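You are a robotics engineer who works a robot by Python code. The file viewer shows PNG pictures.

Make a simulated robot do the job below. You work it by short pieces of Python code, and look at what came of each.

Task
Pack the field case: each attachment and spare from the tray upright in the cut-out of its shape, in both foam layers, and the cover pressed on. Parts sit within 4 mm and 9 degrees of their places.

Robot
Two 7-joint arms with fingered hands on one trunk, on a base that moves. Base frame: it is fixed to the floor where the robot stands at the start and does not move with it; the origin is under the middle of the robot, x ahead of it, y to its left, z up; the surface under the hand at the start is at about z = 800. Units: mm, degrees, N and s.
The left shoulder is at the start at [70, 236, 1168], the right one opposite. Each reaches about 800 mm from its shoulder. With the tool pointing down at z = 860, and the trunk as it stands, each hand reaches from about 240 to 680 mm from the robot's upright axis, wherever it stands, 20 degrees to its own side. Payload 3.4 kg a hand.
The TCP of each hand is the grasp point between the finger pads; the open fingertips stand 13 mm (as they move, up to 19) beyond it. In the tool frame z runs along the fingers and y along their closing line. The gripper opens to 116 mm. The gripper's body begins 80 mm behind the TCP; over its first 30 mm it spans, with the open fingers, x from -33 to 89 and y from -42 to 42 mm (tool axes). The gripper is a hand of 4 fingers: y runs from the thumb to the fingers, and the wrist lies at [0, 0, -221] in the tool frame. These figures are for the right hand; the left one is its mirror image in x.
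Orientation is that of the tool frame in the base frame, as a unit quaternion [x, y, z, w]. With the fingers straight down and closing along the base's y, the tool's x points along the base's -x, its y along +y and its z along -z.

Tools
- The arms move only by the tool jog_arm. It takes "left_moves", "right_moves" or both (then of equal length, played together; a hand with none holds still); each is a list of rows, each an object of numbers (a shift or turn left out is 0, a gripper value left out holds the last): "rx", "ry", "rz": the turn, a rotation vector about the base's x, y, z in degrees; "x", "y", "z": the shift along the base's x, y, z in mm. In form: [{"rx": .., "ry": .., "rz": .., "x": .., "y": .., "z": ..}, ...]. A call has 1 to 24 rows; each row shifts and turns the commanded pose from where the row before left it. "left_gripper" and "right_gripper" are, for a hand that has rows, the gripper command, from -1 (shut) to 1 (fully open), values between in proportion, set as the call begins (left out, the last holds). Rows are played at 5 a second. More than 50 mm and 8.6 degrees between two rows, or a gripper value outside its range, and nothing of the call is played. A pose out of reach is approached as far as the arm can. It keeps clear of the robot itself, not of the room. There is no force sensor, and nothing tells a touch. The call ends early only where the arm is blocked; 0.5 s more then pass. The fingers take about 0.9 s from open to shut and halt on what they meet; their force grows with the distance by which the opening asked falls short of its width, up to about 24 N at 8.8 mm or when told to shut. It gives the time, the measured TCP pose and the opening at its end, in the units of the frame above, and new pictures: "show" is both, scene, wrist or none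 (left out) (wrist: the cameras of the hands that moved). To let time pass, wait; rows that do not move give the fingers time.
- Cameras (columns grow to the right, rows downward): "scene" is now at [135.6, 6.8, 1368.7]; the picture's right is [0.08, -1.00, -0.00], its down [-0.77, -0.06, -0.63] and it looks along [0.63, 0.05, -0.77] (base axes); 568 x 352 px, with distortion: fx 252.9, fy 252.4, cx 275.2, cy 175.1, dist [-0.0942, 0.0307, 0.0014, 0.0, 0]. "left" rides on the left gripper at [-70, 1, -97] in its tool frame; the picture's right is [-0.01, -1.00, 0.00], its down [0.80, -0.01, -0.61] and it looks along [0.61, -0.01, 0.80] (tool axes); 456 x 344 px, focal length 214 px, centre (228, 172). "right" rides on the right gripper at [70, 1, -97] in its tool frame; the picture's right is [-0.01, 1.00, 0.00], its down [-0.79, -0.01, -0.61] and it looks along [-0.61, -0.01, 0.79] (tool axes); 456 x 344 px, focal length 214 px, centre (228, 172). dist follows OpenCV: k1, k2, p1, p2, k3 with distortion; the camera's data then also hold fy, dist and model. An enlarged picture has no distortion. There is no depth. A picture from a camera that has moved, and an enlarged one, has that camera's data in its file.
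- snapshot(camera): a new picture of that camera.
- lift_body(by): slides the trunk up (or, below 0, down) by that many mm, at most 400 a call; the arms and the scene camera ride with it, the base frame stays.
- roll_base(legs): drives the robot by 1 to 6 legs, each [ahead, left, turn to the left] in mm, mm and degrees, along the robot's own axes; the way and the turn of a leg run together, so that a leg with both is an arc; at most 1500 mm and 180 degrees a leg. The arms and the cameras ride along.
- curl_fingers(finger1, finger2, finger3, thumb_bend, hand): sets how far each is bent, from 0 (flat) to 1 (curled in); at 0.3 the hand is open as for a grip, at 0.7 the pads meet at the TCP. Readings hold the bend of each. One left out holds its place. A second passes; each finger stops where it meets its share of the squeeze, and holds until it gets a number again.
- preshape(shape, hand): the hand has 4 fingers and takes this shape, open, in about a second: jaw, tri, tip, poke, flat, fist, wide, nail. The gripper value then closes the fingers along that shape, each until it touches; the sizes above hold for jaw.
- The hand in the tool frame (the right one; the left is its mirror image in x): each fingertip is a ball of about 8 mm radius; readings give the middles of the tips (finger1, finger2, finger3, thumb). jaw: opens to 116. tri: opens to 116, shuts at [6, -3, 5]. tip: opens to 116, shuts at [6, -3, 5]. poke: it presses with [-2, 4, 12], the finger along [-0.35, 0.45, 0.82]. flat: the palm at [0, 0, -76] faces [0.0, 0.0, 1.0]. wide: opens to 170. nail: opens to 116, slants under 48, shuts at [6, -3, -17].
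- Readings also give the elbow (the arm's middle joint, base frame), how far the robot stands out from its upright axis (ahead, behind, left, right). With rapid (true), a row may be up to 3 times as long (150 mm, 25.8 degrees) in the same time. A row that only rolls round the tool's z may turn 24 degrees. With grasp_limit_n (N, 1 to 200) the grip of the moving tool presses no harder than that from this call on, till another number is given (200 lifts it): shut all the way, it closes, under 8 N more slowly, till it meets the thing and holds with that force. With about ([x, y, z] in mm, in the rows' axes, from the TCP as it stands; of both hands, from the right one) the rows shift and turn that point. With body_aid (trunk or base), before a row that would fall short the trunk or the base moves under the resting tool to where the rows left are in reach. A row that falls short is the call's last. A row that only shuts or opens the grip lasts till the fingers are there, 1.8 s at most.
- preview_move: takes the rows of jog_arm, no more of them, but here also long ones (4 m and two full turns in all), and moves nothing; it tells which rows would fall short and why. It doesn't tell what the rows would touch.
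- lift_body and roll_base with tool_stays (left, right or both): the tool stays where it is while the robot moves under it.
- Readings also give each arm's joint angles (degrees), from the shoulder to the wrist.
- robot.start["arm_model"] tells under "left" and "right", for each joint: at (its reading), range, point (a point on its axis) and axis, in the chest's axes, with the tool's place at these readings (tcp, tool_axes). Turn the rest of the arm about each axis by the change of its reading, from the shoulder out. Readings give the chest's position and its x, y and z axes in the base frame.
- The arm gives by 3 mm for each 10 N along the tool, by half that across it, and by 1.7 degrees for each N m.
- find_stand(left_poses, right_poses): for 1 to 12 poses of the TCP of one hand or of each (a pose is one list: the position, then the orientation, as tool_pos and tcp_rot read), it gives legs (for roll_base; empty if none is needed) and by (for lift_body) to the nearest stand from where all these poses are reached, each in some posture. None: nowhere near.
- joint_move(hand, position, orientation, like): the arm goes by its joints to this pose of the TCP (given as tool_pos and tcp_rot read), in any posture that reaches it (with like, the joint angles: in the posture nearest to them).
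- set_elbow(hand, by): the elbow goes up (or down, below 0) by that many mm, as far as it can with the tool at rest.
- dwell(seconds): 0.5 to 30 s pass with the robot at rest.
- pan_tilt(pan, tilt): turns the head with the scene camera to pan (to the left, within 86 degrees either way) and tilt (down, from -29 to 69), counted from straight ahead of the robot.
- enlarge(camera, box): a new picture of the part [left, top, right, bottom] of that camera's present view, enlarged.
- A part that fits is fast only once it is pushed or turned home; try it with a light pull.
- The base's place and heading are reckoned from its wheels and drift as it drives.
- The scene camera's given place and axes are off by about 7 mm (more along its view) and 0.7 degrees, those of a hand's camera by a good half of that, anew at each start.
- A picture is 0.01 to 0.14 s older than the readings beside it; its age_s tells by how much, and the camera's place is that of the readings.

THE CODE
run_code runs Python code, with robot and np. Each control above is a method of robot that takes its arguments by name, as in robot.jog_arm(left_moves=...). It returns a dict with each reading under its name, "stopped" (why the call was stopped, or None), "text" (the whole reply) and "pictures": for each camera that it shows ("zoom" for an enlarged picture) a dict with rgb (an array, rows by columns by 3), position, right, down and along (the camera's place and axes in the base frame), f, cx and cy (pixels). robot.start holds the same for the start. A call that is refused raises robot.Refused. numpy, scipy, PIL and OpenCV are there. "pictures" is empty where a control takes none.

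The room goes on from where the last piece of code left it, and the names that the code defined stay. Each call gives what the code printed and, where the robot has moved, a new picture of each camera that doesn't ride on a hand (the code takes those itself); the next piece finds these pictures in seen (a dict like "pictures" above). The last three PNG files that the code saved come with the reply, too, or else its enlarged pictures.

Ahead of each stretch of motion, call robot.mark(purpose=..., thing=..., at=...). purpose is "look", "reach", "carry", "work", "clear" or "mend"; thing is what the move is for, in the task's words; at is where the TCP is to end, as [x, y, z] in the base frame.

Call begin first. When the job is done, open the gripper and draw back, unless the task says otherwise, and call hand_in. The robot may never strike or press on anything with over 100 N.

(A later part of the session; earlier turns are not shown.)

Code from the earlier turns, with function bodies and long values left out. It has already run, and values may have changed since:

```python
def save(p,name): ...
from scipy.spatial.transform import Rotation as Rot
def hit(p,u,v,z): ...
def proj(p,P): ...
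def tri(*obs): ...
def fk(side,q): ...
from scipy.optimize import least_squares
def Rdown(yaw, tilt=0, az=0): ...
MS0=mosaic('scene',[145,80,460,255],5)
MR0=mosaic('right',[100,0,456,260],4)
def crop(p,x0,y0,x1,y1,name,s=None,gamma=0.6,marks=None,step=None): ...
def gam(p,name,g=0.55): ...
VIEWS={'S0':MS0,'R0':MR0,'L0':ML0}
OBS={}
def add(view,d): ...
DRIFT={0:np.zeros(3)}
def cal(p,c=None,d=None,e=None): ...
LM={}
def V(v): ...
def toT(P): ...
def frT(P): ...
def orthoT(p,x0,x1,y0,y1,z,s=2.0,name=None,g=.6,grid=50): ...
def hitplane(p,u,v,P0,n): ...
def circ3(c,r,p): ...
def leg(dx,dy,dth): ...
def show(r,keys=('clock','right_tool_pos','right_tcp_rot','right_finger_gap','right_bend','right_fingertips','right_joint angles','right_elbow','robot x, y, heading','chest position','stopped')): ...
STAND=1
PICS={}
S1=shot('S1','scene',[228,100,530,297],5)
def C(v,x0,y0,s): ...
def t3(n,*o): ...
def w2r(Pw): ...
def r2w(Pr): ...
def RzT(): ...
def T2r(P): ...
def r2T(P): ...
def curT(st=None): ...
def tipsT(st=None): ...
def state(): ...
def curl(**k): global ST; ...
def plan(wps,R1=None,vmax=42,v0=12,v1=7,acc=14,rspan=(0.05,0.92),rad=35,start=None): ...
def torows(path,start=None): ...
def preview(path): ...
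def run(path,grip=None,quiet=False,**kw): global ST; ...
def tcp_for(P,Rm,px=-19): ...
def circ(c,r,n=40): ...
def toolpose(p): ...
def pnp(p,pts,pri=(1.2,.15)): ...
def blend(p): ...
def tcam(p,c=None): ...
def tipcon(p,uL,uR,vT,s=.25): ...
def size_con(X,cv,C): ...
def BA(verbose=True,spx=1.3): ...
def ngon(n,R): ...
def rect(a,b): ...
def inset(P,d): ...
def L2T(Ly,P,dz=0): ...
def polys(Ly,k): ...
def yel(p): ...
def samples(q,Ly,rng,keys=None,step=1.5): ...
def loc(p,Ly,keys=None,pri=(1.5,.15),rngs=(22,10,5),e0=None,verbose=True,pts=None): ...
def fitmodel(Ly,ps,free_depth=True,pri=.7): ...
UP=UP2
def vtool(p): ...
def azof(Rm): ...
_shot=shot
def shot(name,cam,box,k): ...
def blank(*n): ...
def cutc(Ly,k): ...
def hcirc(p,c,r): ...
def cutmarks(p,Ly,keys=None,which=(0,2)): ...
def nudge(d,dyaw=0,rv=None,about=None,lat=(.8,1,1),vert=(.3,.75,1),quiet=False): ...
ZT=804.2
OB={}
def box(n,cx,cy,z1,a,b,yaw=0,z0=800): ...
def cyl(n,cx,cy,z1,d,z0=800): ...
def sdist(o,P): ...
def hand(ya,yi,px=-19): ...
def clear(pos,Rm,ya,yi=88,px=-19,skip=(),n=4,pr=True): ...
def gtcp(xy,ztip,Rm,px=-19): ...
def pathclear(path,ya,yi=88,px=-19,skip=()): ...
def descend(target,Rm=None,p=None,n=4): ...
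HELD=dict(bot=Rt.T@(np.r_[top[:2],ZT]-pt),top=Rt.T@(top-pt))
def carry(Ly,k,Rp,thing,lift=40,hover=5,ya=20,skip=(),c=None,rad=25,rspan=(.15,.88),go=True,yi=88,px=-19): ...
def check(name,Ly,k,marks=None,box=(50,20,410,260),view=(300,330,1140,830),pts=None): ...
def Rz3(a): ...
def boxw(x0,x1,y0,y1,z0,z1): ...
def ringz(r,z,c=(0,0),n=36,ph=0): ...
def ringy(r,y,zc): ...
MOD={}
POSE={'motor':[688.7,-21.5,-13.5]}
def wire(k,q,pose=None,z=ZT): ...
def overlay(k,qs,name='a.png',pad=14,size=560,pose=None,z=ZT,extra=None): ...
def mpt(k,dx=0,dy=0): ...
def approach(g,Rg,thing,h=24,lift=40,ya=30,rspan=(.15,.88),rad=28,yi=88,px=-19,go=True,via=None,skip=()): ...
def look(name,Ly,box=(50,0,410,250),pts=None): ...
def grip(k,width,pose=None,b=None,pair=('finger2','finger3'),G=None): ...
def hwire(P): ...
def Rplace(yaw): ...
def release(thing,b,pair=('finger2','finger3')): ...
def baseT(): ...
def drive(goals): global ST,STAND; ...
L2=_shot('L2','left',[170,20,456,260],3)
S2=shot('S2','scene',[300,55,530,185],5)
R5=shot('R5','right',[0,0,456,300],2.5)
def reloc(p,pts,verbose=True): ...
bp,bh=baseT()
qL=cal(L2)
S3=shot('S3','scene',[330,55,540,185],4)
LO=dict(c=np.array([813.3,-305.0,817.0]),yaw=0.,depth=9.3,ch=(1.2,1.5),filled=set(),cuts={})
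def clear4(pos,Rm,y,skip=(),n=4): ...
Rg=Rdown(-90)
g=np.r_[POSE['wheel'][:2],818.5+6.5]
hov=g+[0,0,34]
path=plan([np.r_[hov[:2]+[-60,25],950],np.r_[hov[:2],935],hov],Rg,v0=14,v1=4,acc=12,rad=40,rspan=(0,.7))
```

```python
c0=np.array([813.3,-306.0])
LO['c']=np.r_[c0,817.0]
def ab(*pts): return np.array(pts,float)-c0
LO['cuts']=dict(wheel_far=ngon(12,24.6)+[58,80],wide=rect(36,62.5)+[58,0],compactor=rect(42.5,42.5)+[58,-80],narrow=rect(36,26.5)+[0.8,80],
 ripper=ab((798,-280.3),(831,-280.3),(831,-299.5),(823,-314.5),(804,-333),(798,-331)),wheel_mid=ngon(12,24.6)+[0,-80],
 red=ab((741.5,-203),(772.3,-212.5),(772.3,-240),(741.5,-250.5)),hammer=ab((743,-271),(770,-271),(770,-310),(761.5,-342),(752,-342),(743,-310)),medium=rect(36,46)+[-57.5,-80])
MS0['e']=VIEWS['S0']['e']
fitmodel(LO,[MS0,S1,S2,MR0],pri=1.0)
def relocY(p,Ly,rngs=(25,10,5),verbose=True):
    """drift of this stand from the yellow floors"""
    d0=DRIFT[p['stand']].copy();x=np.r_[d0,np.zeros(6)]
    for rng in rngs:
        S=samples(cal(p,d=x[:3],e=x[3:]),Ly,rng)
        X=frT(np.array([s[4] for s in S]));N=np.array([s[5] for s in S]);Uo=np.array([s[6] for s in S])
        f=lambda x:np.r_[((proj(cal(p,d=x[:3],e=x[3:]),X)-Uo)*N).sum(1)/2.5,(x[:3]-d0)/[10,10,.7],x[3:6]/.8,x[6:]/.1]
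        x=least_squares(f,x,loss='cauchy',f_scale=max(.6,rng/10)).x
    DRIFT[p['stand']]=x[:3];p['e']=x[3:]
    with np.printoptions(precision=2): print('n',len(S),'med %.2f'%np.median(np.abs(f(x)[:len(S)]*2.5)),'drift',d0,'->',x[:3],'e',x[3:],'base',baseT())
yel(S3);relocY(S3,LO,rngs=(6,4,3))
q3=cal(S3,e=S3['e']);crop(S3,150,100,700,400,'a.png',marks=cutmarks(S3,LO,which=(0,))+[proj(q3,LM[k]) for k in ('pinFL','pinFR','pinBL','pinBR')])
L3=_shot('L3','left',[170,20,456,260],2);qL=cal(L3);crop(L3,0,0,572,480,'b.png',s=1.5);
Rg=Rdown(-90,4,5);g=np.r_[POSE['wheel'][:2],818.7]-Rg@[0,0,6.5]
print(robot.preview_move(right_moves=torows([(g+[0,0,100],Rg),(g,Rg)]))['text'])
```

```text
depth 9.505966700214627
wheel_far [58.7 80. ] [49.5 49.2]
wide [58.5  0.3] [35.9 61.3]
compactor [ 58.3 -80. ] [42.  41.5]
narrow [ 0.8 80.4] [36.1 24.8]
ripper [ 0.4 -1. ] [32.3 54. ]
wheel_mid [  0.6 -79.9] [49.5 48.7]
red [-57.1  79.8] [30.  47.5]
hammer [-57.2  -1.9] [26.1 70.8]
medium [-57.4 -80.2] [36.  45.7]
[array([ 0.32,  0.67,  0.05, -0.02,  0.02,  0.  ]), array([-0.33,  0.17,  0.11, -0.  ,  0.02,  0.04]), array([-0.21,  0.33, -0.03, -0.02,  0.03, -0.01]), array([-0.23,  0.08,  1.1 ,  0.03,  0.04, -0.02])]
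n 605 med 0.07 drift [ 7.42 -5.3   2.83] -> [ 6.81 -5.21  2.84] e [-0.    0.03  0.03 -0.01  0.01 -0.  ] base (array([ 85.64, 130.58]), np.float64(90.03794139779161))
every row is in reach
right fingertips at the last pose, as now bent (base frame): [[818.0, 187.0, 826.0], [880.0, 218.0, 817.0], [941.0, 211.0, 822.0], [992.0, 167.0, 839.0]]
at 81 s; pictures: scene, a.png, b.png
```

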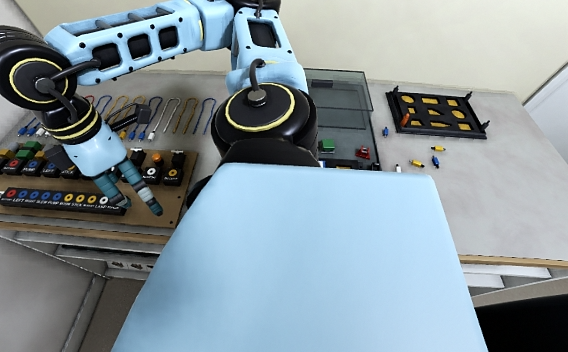

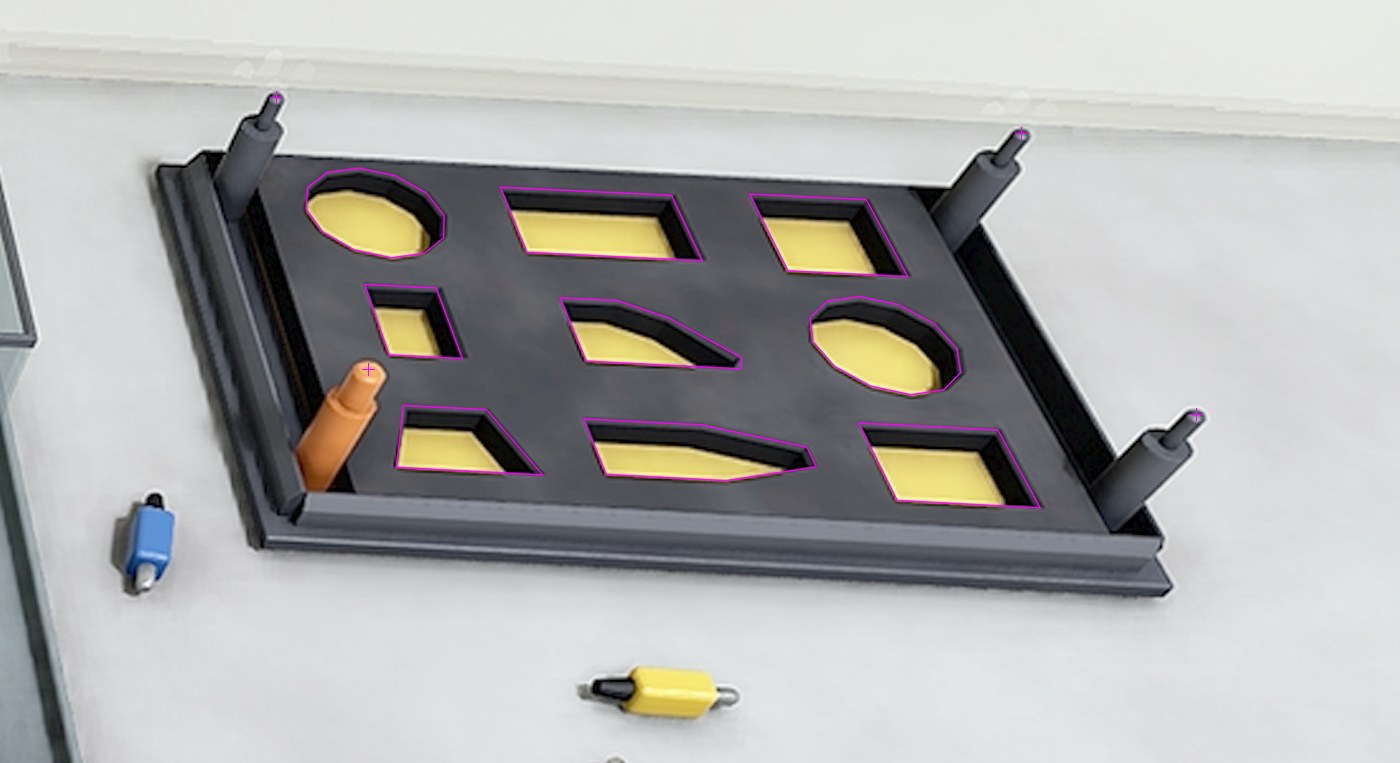

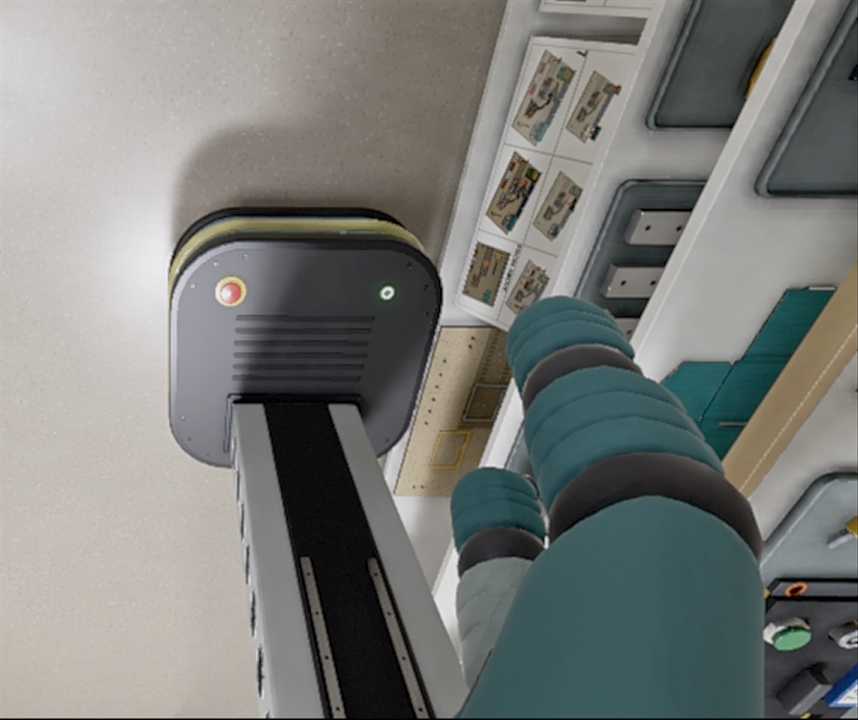

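```python
q2=cal(S2,e=S2['e'])
print('table back edge',toT(hit(q2,1040,181,800)),toT(hit(q2,380,150,800)),toT(hit(V('S1'),100,101,800)),'tray back rim',toT(hit(V('S1'),250,116,811)),toT(hit(V('S1'),250,126,806)))
ST=robot.lift_body(by=-85);state()
clear4(g,Rg,32)
hov=g+[0,0,34]
path=plan([np.r_[hov[:2]+[-90,25],925],np.r_[hov[:2],915],hov],Rg,v0=14,v1=4,acc=12,rad=40,rspan=(0,.7));pathclear(path,32,32)
run(path,grip=-0.17)
H,q=look('H8',None);crop(H,0,0,1440,1000,'a.png',s=1,marks=wire('wheel',q));
```

```text
table back edge [ 966.8 -663.3  800. ] [ 966.4 -152.   800. ] [961.3 417.4 800. ] tray back rim [939.2 300.4 811. ] [933.8 299.9 806. ]
t 82.3 tcp [364.2 453.3 912.6] az -45.6 zaxis [-0.3 -0.1] gap 160.7 bend [0.06, 0.54, 0.54, 0.07] stopped None
 tips tool [[19.6, 88.1, -8.3], [-19.2, 31.0, 4.1], [-19.0, -31.4, 4.9], [18.2, -88.0, -8.0]] q [80.3, 84.1, -68.3, 138.2, -81.5, 98.6, 100.2]
[(3.6, 'medium', 'act+'), (5.4, 'tray', 'idle+'), (6.2, 'wheelB', 'act+'), (7.0, 'rimB', 'idle-')]
path clearance [104.0, 100.8, 97.8, 87.3, 80.2, 86.0, 90.3, 81.0, 76.5, 76.4, 82.2, 81.7, 71.1, 60.2, 44.9, 25.6, 22.1, 22.0] (20.6, 'medium', 'act+')
t 87.0 tcp [886.4 291.6 859.3] az -90.0 zaxis [ 4.2 -0.1] gap 47.8 bend [0.54, 0.54, 0.54, 0.53] stopped None
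 tips tool [[19.0, 32.5, 4.8], [-19.0, 32.2, 5.4], [-19.4, -31.8, 3.6], [19.0, -32.4, 4.7]] q [76.6, 104.3, -85.5, 44.9, -83.7, 82.6, 30.6]
 err [-1.  -0.   0.1] [-0.4 -0.2  0. ]
vision tcp [887.6 291.5 858.8] az -89.9 tilt [ 4.2 -0.1]
at 87 s; pictures: scene, a.png
```

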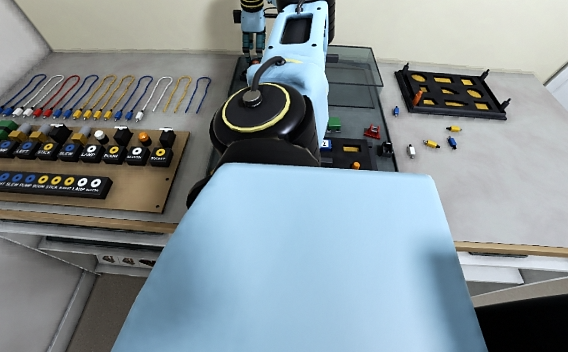

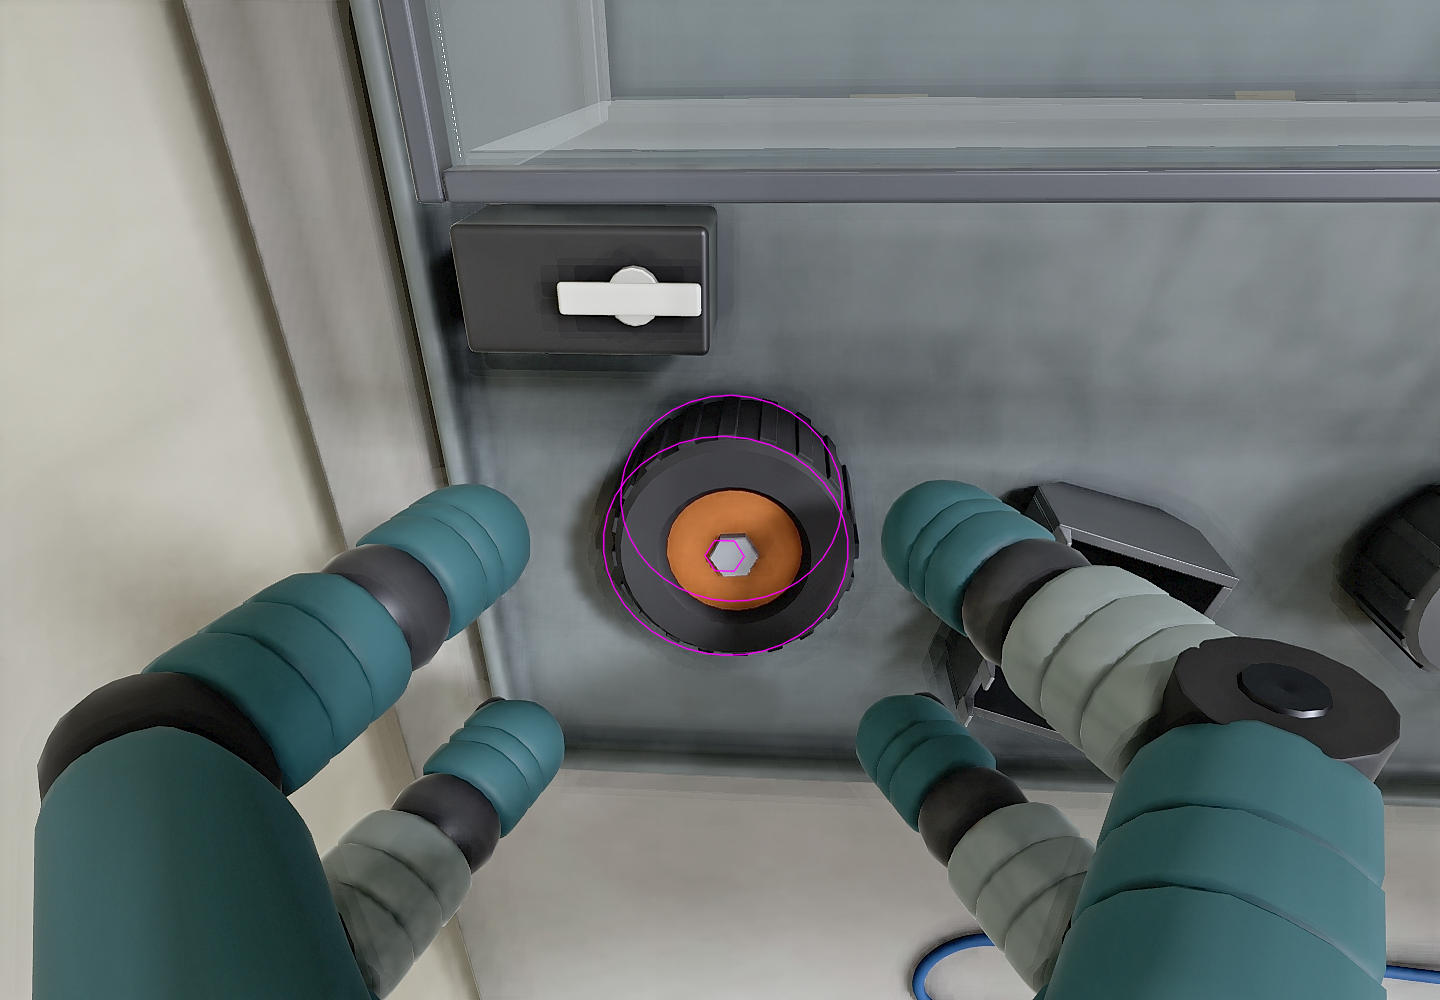

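```python
print('wheel',toT(tri((q,734,555),(V('S1'),257,150),(V('S0'),428,135))[0]),toT(hit(q,734,555,824)))
z6=crop(S1,170,105,350,260,'a.png',s=6)
for z in (824,828,832): print(z,[toT(hit(q,u,v,z))[:2] for u,v in ((452,225),(706,227),(708,354),(469,351),(965,720),(1035,495),(1233,584))])
print('cover corner',toT(hit(q,417,202,880)),toT(hit(q,1400,200,880)),toT(LM['cvtBL']))
```

```text
wheel [886.2 291.3 823.3] [886.1 291.7 824. ]
824 [array([927.3, 239.4]), array([890.5, 239.6]), array([890.4, 257. ]), array([928., 257.]), array([839.5, 327.6]), array([836.2, 279. ]), array([798.9, 294.8])]
828 [array([925.9, 238.8]), array([890.2, 238.9]), array([890.1, 255.9]), array([926.6, 255.9]), array([840.6, 324.3]), array([837.5, 277.2]), array([801.3, 292.6])]
832 [array([924.5, 238.1]), array([889.9, 238.3]), array([889.8, 254.7]), array([925.2, 254.7]), array([841.8, 321.1]), array([838.8, 275.4]), array([803.7, 290.3])]
cover corner [910.4 228.9 880. ] [831.9 228.6 880. ] [908.8 228.4 881. ]
at 87 s; pictures: a.png
```

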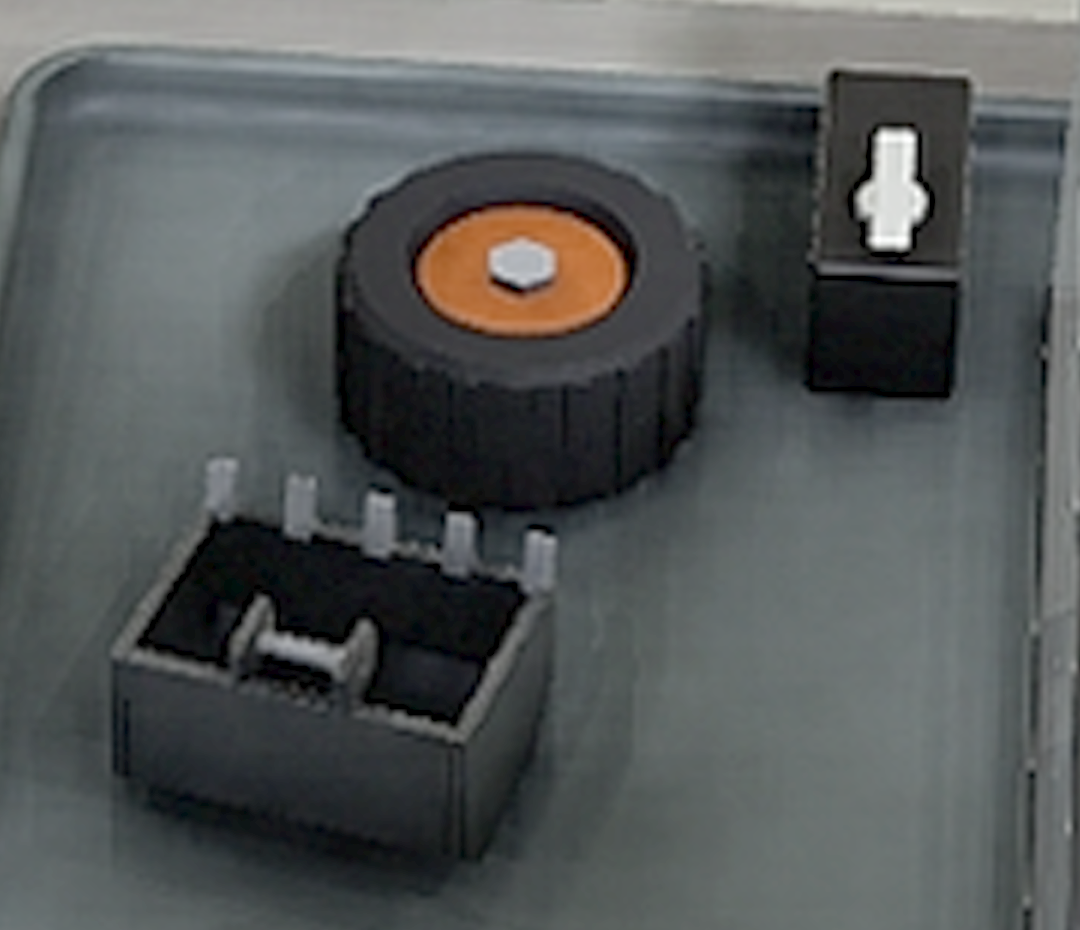

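```python
POSE['wheel']=[886.1,291.5,0]
def descend(target,Rm=None,p=None,grip=None):
    pt,Rt=vtool(p);p0,R0=curT();d=np.array(target)-pt
    rv=np.zeros(3) if Rm is None else Rot.from_matrix(Rm@Rt.T).as_rotvec()*[0,0,1]
    print('shift',d,'turn',np.degrees(rv));path=[]
    for a,b in zip((.7,1,1,1),(.25,.62,.88,1)): path.append((p0+[d[0]*a,d[1]*a,d[2]*b],Rot.from_rotvec(rv*a).as_matrix()@R0))
    run(path,grip=grip)
def setgrip(v,**kw):
    global ST
    ST=robot.jog_arm(right_moves=[dict(x=0)],right_gripper=v,**kw);state()
descend(np.r_[886.8,291.5,818.7]-Rg@[0,0,6.5],Rg,H,grip=-0.33)
setgrip(-1,grasp_limit_n=15)
G,qg=look('G8',None,box=(80,60,380,260));crop(G,200,50,1000,700,'a.png',s=1.3,marks=wire('wheel',qg));print(tipsT())
```

```text
shift [ -1.2  -0.  -33.7] turn [ 0.   0.  -0.1]
t 88.3 tcp [884.4 292.  825.3] az -90.0 zaxis [4.2 0.1] gap 37.1 bend [0.57, 0.57, 0.57, 0.57] stopped None
 tips tool [[19.2, 27.1, 5.6], [-19.4, 26.5, 5.2], [-19.0, -27.3, 4.5], [18.7, -27.2, 5.0]] q [76.5, 103.6, -93.9, 45.1, -77.6, 76.5, 30.5]
 err [-0.8  0.4 -0.3] [0.2 0.  0.1]
t 89.5 tcp [884.5 291.8 825.1] az -89.8 zaxis [ 4.1 -0. ] gap 24.4 bend [0.62, 0.62, 0.63, 0.62] stopped None
 tips tool [[19.7, 19.6, 4.5], [-19.0, 19.9, 5.2], [-19.4, -18.9, 4.2], [18.6, -18.3, 3.9]] q [76.5, 103.6, -94.0, 45.1, -77.6, 76.5, 30.5]
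vision tcp [885.7 291.7 824.5] az -89.8 tilt [ 4.2 -0. ]
[[865.3 272.  819.2]
 [865.  310.7 818.5]
 [903.6 311.2 822.3]
 [903.1 273.2 822.5]]
at 90 s; pictures: scene, a.png
```

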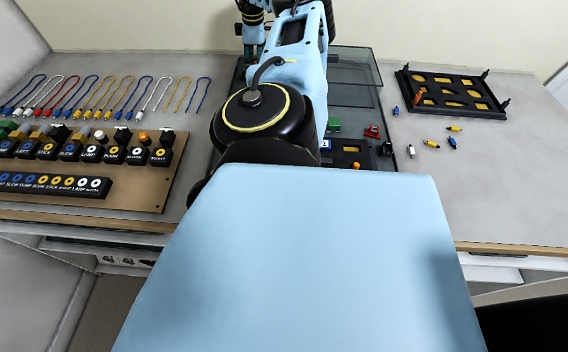

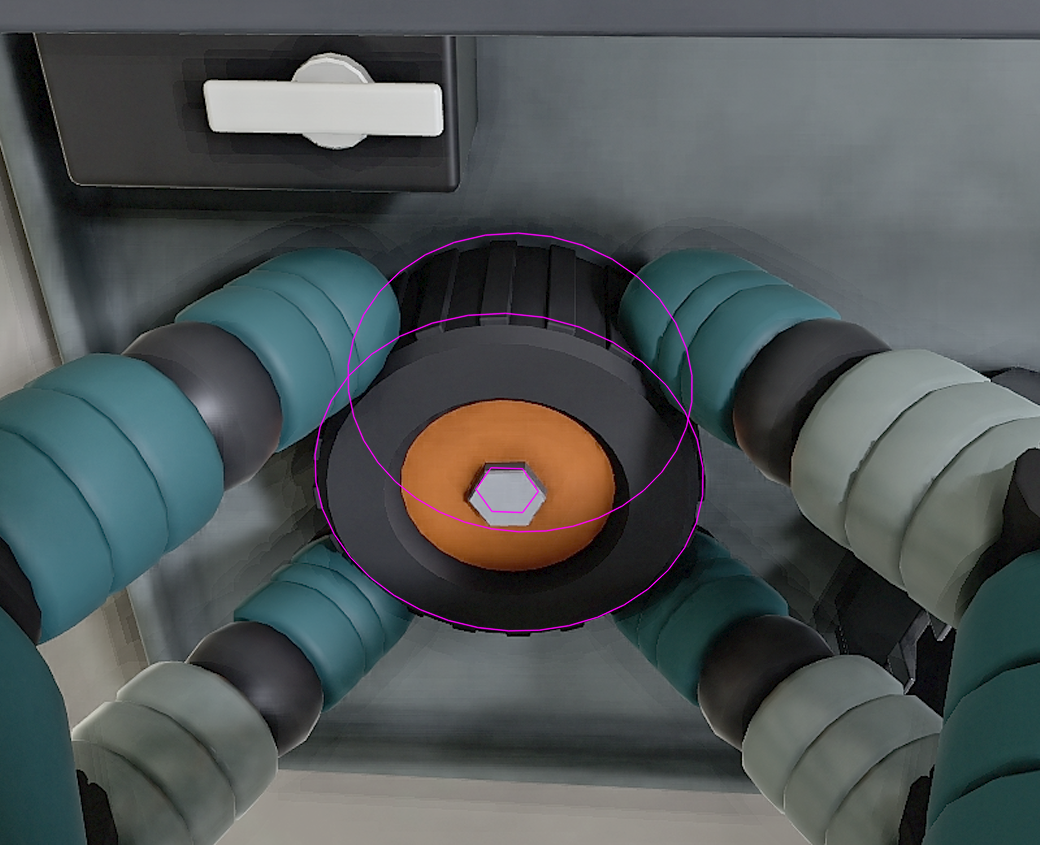

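```python
pt,Rt=vtool(G);bolt=toT(hit(qg,200+507/1.3,50+495/1.3,824))
HELD.clear();HELD.update(k='wheel',bot=Rt.T@(np.r_[bolt[:2],ZT]-pt),R=Rt.T@Rz3(0));print(HELD['bot'])
G8=qg;H8=q;del OB['wheelB']
box('case',813.3,-306,817,200,300)
for k in ('pinFL','pinFR','pinBL','pinBR'):
    c=toT(LM[k]);cyl('post'+k[3:],c[0],c[1],845,14);cyl(k,c[0],c[1],857,9)
box('servo',909,248.3,828,37.5,17.5,0);box('rimB',937,140,812,6,430)
p0,_=curT()
robot.mark(purpose='carry',thing='large wheel to its cut-out in the lower layer',at=T2r(cutc(LO,'wheel_far')+[0,0,14]).tolist())
path=plan([p0+[0,0,75],[868,270,945]],None,v0=7,v1=12,acc=12);run(path)
bp,bh=baseT();drive([(bp[0],-220,90)]);state()
S4=shot('S4','scene',[200,40,420,170],4);gam(S4,'a.png')
```

```text
[-0.8  1.1 20.2]
t 91.3 tcp [868.2 271.  946.4] az -89.8 zaxis [ 4.1 -0. ] gap 24.5 bend [0.62, 0.62, 0.63, 0.62] stopped None
 tips tool [[19.7, 19.6, 4.5], [-19.1, 20.1, 3.3], [-19.4, -18.9, 4.2], [19.8, -17.1, 3.9]] q [74.7, 111.7, -67.1, 54.2, -92.8, 96.6, 33.1]
 err [0.2 1.  1.4] [0. 0. 0.]
legs [[-350.6    0.1   -0. ]]
None [53.6, -219.5, 83.4] (array([  85. , -216.9]), np.float64(89.83794139779162)) 94.5
t 94.5 tcp [868.9 -71.7 946.6] az -89.8 zaxis [ 4.1 -0. ] gap 25.0 bend [0.62, 0.62, 0.63, 0.62] stopped None
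 tips tool [[18.6, 19.9, 3.9], [-19.1, 20.1, 3.3], [-19.4, -18.9, 4.2], [19.8, -17.1, 3.9]] q [74.7, 111.7, -67.1, 54.1, -92.8, 96.6, 33.1]
at 94 s; pictures: scene, a.png
```

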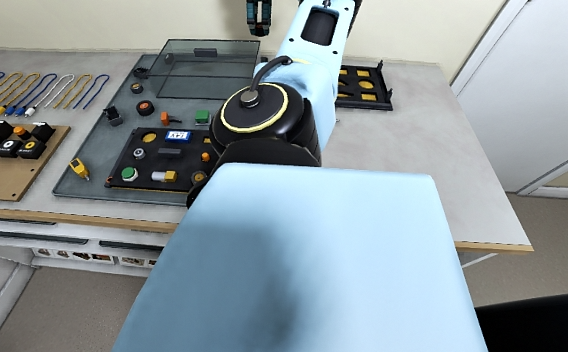

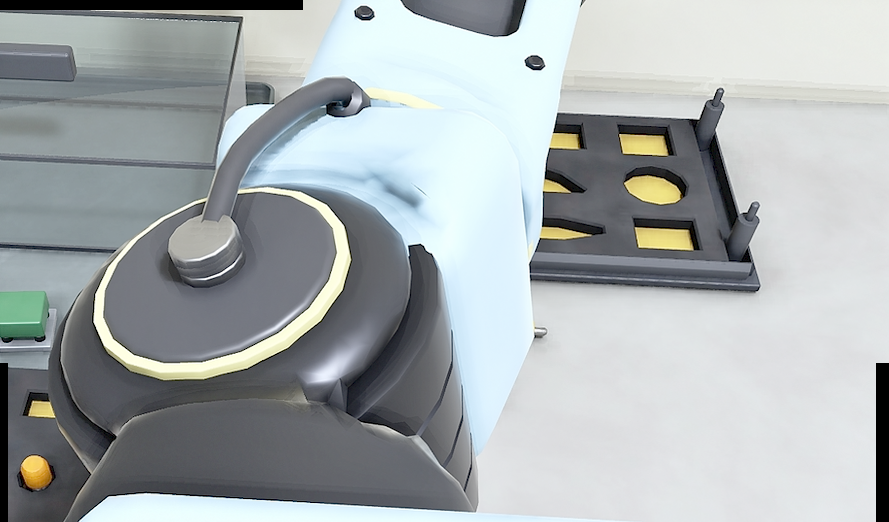

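```python
S4=shot('S4','scene',[55,35,400,205],4);yel(S4)
print(DRIFT[STAND]);relocY(S4,LO,rngs=(16,8,4))
q4=cal(S4,e=S4['e'])
crop(S4,0,0,S4['rgb'].shape[1],S4['rgb'].shape[0],'a.png',s=1,marks=cutmarks(S4,LO,which=(0,))+cutmarks(S4,UP,keys=['sw_far','servo'],which=(0,))+[proj(q4,LM[k]) for k in ('pinFR','pinBR','hFL','hBL','uFL','uBL','wheelA','sw1','cvtFL','cvtBL','cvbFL')]);
print(proj(q4,[LM[k] for k in ('pinFR','pinBR','hFL','hBL','uFL','uBL','wheelA','sw1','cvtFL','cvtBL','cvbFL')]).T)
```

```text
[ 6.8 -5.2  2.8]
n 326 med 0.09 drift [ 6.81 -5.21  2.84] -> [ 5.41 -2.28  2.92] e [-0.02  0.05  0.06 -0.02 -0.    0.  ] base (array([  83.72, -213.93]), np.float64(89.91890865498033))
[[1323.1 1288.5  247.9  341.   243.5  357.5  379.8  343.3  385.2  468.6  428.1]
 [ 230.5  119.2  576.4  401.6  596.   376.9  292.7  213.9  174.7   33.8  263.4]]
at 94 s; pictures: a.png
```

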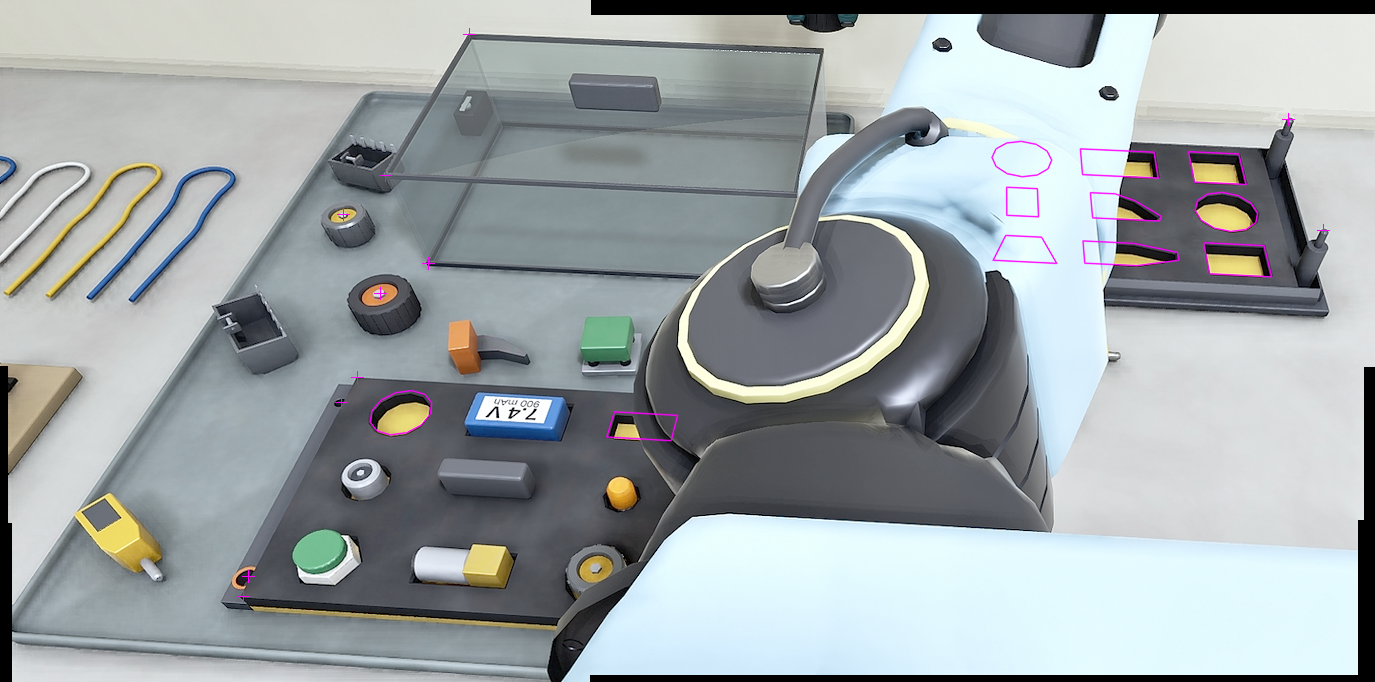

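```python
p0,R0=curT();Rp=Rplace(0);tgt=cutc(LO,'wheel_far')+[0,0,8]-Rp@HELD['bot']
path=plan([np.r_[tgt[:2],925],tgt],Rp,v0=12,v1=4,acc=12,rad=45);pathclear(path,19,19);run(path)
P=check('P8',LO,'wheel_far',hwire,box=(20,0,436,260),view=(300,50,1400,850))
crop(P,0,0,P['rgb'].shape[1],P['rgb'].shape[0],'a.png',s=.9,marks=cutmarks(P,LO,which=(0,))+hwire(P));
```

```text
path clearance [46.3, 45.9, 45.1, 44.2, 43.2, 38.7, 22.0, 16.8, 14.1] (12.2, 'case', 'act+')
t 96.9 tcp [ 869.7 -226.4  845.3] az -89.7 zaxis [4.1 0. ] gap 24.5 bend [0.63, 0.62, 0.62, 0.62] stopped None
 tips tool [[18.6, 19.9, 3.9], [-19.5, 19.0, 4.0], [-19.4, -18.9, 4.2], [18.3, -18.7, 3.8]] q [88.6, 127.9, -93.7, 54.2, -87.6, 82.5, 16.1]
 err [-1.9  0.4  0. ] [-0.   0.1  0.1]
loc n 90 med|r| 0.36 e [-0.96  2.66 -1.51  1.47 -0.   -0.05] {'narrow': 15, 'ripper': 15, 'wide': 48, 'red': 8, 'wheel_far': 4}
vision tcp [ 871.3 -227.9  845.4] az -89.8 tilt [ 4.2 -1.4] | bottom - cut [-0.3 -1.6  8.1]
at 97 s; pictures: scene, a.png
```

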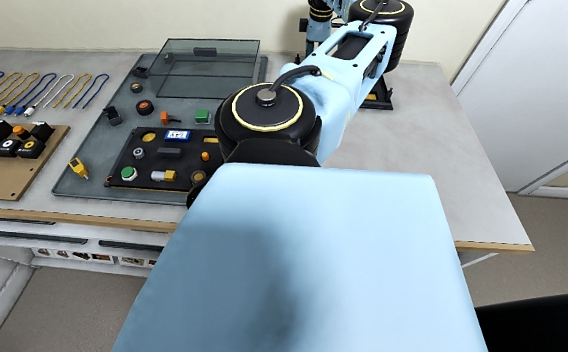

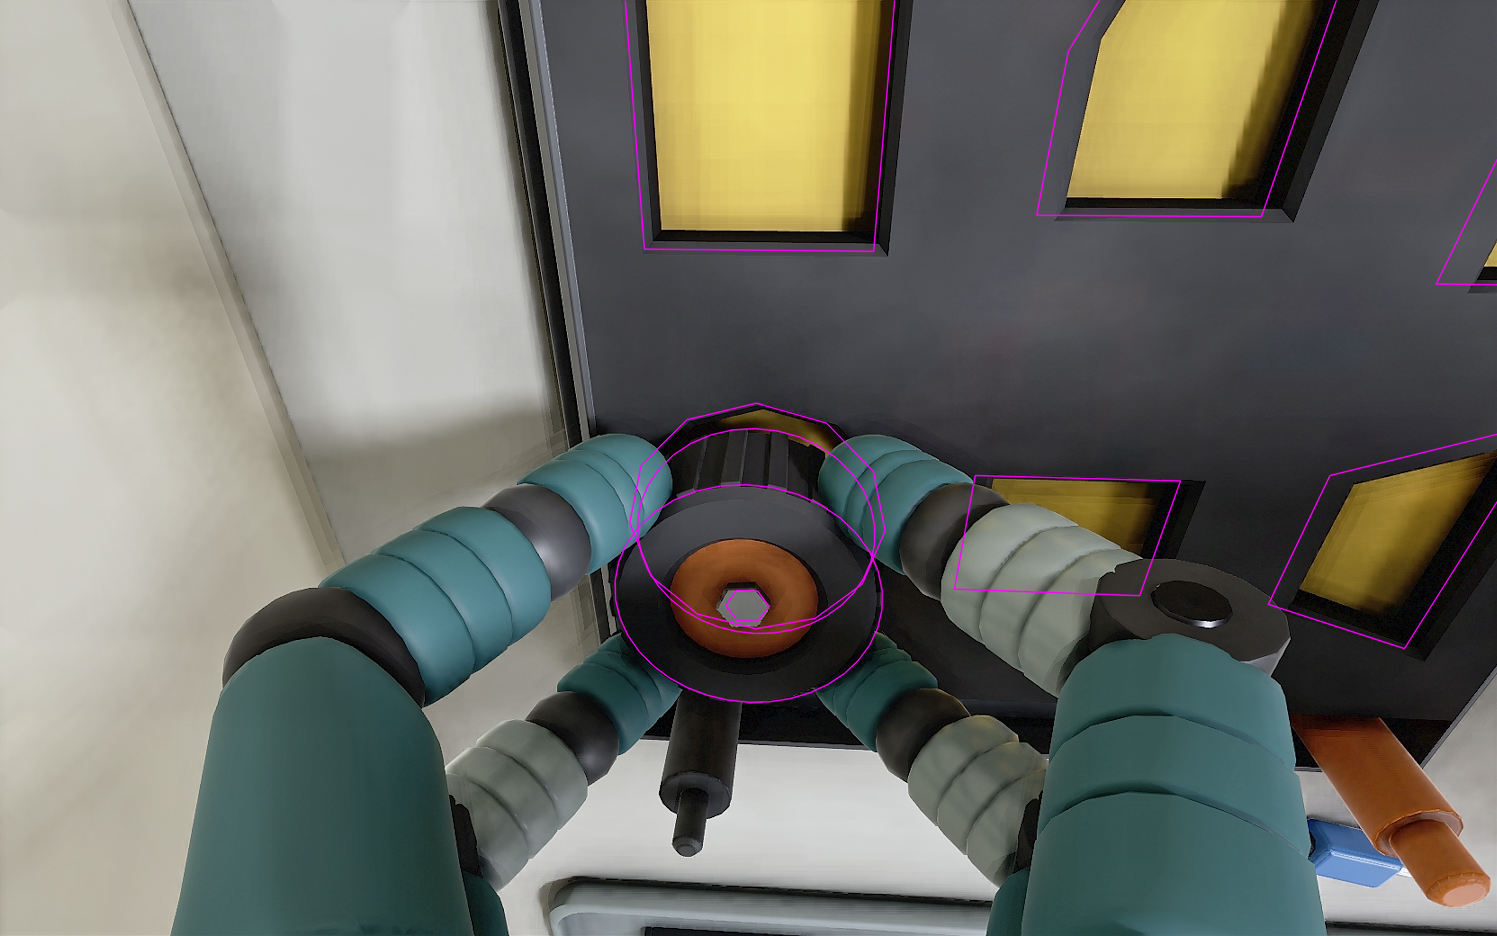

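```python
def corner(Ly,k,i): return L2T(Ly,Ly['cuts'][k][i])[0]
s_=.9
pts=[(corner(LO,'wide',0),(646/s_,254/s_)),(corner(LO,'wide',3),(888/s_,255/s_)),(corner(LO,'ripper',1),(1056/s_,221/s_)),(corner(LO,'ripper',0),(1294/s_,222/s_)),(corner(LO,'narrow',2),(1205/s_,480/s_)),
 (corner(LO,'red',0),(1424/s_,660/s_)),(corner(LO,'hammer',1),(1468/s_,293/s_))]
e,res=pnp(P,[(frT(a),b) for a,b in pts],pri=(5,.1));print(e,res.T)
loc(P,LO,pri=(4,.1),e0=e,rngs=(7,4),pts=pts);pt,Rt=vtool(P);print(pt,azof(Rt),np.degrees(Rt[:2,2]),'bottom-cut',pt+Rt@HELD['bot']-cutc(LO,'wheel_far'))
qp=cal(P,e=P['e'])
print(toT(tri((qp,688/s_,847/s_),(V('S1'),962,157),(V('S0'),1073,158))[0]),toT(tri((qp,1461/s_,887/s_),(V('S1'),1032,309),(V('S0'),1089,290))[0]))
crop(P,600,0,1664,1040,'a.png',s=1.1,marks=cutmarks(P,LO,which=(0,2))+hwire(P)+[proj(qp,LM['pinBL']),proj(qp,LM['pinFL'])]);
```

```text
[-2.3 -3.4  1.6  0.   0.  -0. ] [[ 2.3 -1.4  1.6 -2.2 -5.9 -0.5  4.3]
 [-0.2  1.8 -1.5 -0.4 12.6 -0.8 -1.7]]
loc n 96 med|r| 0.43 e [-1.79 -4.46  1.83 -0.49 -0.02  0.04] {'ripper': 27, 'wheel_far': 4, 'red': 30, 'wide': 35}
[ 872.5 -228.1  840.9] -89.73971209857055 [4.2 0.5] bottom-cut [ 0.9 -1.1  3.7]
[ 883.6 -178.4  853.4] [ 744.6 -178.6  853.3]
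at 97 s; pictures: a.png
```

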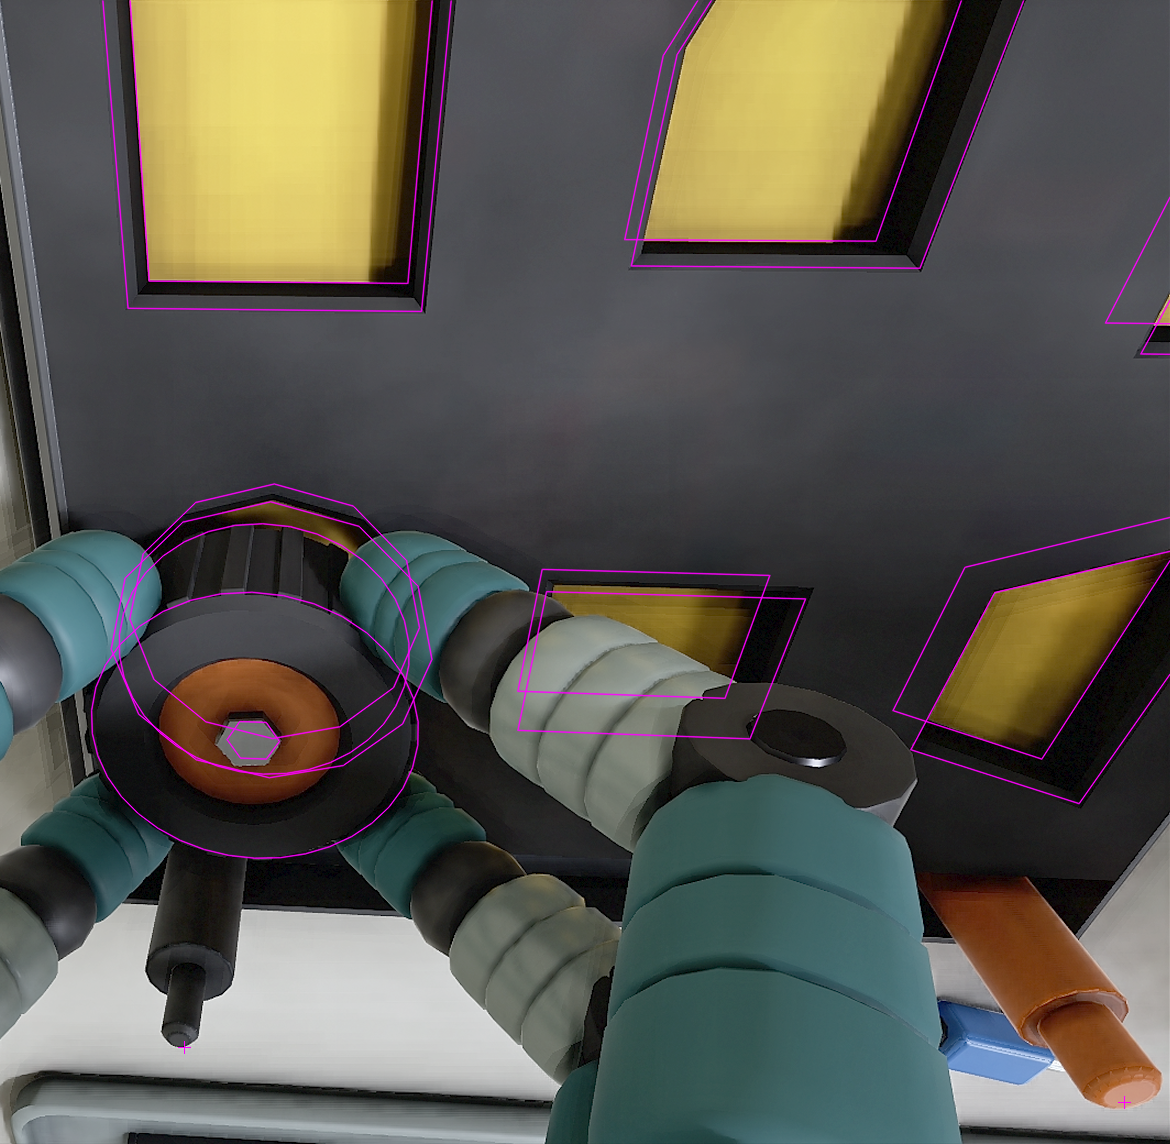

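```python
dC=np.array([-2.3,1.6,4.0])
nudge([-1.2,.9,-9.8],quiet=True)
robot.mark(purpose='clear',thing='large wheel',at=ST['right_tool_pos'])
setgrip(-0.27)
LO['c']=LO['c']+dC;c0=LO['c'][:2]
LO['cuts']['narrow']=rect(36.3,26.2)+[0.4,79.8]
PINS={k:np.r_[c0+[.4+sx*70,sy*128.3],857.5] for k,(sx,sy) in dict(FL=(-1,1),FR=(-1,-1),BL=(1,1),BR=(1,-1)).items()}
box('case',c0[0],c0[1],821,200,300)
for k,c in PINS.items(): cyl('post'+k,c[0],c[1],847,14.5 if k=='FL' else 13);cyl('pin'+k,c[0],c[1],859,10 if k=='FL' else 6)
P2,qq=look('P8b',LO,box=(20,0,436,260));crop(P2,0,0,P2['rgb'].shape[1],P2['rgb'].shape[0],'a.png',s=.8,marks=cutmarks(P2,LO,which=(0,))+[proj(qq,frT(c)) for c in PINS.values()]);
```

```text
t 99.6 tcp [ 868.7 -225.1  836.5] az -89.7 zaxis [4.1 0.1] gap 45.1 bend [0.54, 0.53, 0.55, 0.55] stopped None
 tips tool [[18.8, 30.6, 4.7], [-18.6, 33.3, 4.8], [-19.4, -29.0, 4.0], [19.1, -30.8, 4.3]] q [89.9, 127.9, -95.4, 54.4, -87.8, 81.6, 16.4]
loc n 89 med|r| 0.37 e [ 0.41 -0.06  0.73 -0.04  0.1   0.05] {'narrow': 4, 'ripper': 25, 'red': 26, 'wide': 34}
vision tcp [ 868.5 -225.3  835.8] az -89.7 tilt [4.  0.1]
at 100 s; pictures: scene, a.png
```

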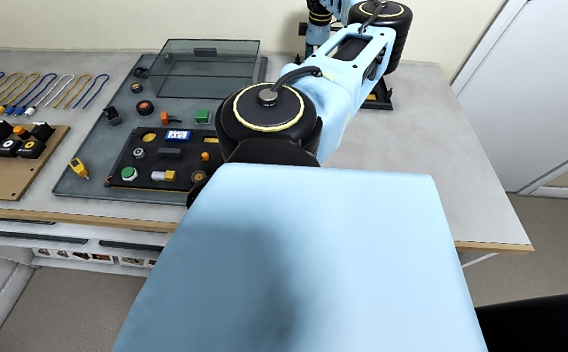

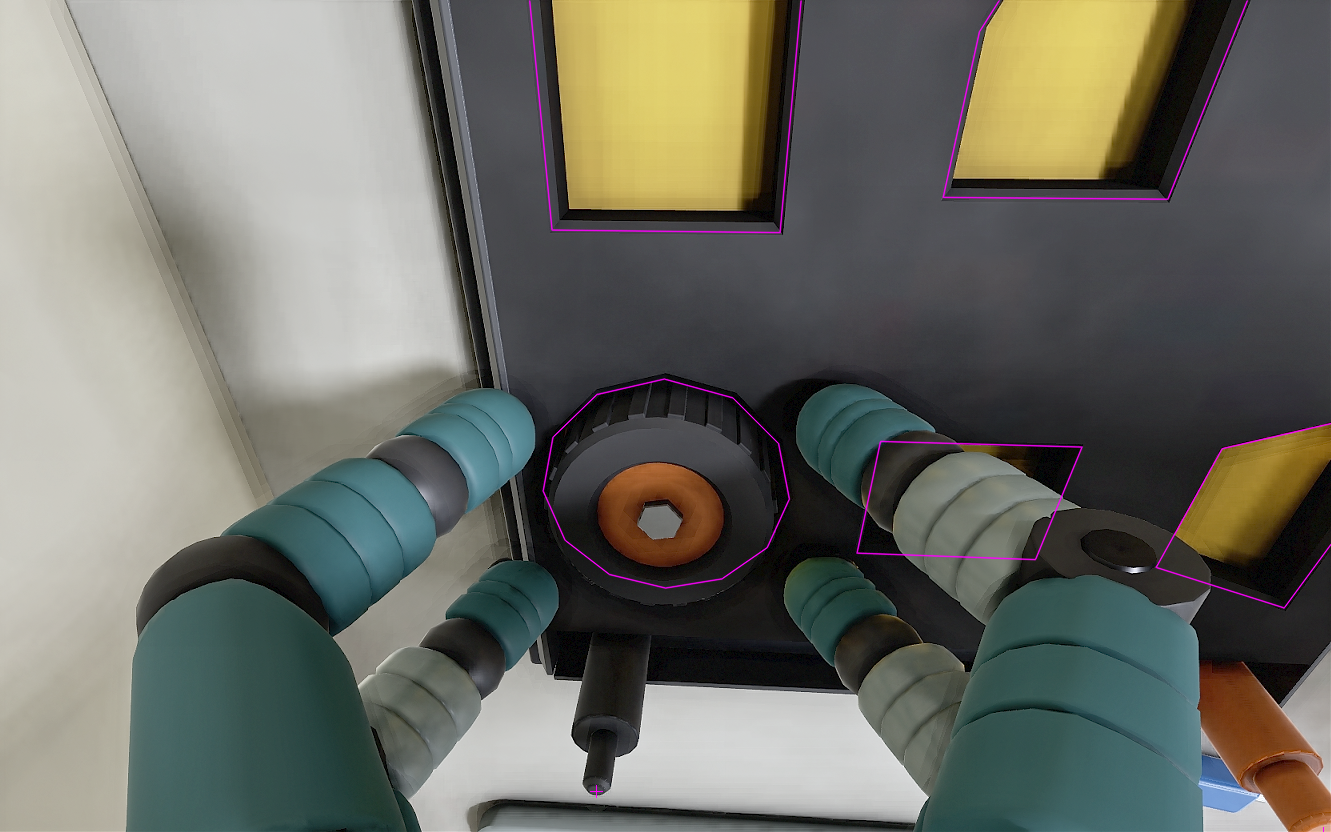

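```python
LO['filled'].add('wheel_far');c=cutc(LO,'wheel_far');cyl('wheel_far',c[0],c[1],832,43)
def Q(n): return cal(PICS[n],e=PICS[n].get('e'))
MOD['wide']=boxw(-15,15,-28.5,28.5,0,21);POSE['wide']=[626,314,-49]
overlay('wide',[V('R1'),V('S1'),q4],'a.png',size=520)
def prism(P,z0,z1):
    P=np.array(P,float);B=np.c_[P,np.full(len(P),z0)];T=np.c_[P,np.full(len(P),z1)];return [B,T]+[np.array([a,b]) for a,b in zip(B,T)]
MOD['hammer']=prism([(10.5,33),(10.5,-3),(6,-16),(-6,-16),(-10.5,-3),(-10.5,33)],0,20)+[ringy(3,-32,10)];POSE['hammer']=[441,303,-40]
overlay('hammer',[Q('H7'),V('L0'),V('S1')],'b.png',size=520)
MOD['ripper']=boxw(-13.5,13.5,10,24,0,24)+prism([(12,10),(12,6),(6,-7),(-10,-23),(-12,-23),(-4,-6),(-3,10)],0,6);POSE['ripper']=[627.3,146.5,16]
overlay('ripper',[Q('H6'),V('R1'),V('S1')],'c.png',size=520)
```

```text
crop origin 1035.0 309.0 scale 2.441
crop origin 102.0 368.0 scale 3.133
crop origin 190.0 266.0 scale 3.881
crop origin 646.0 -347.0 scale 0.640
crop origin 167.0 113.0 scale 3.041
crop origin 69.0 665.0 scale 2.905
crop origin 551.0 92.0 scale 1.126
crop origin 698.0 325.0 scale 2.989
crop origin 402.0 399.0 scale 3.586
at 100 s; pictures: a.png, b.png, c.png
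```

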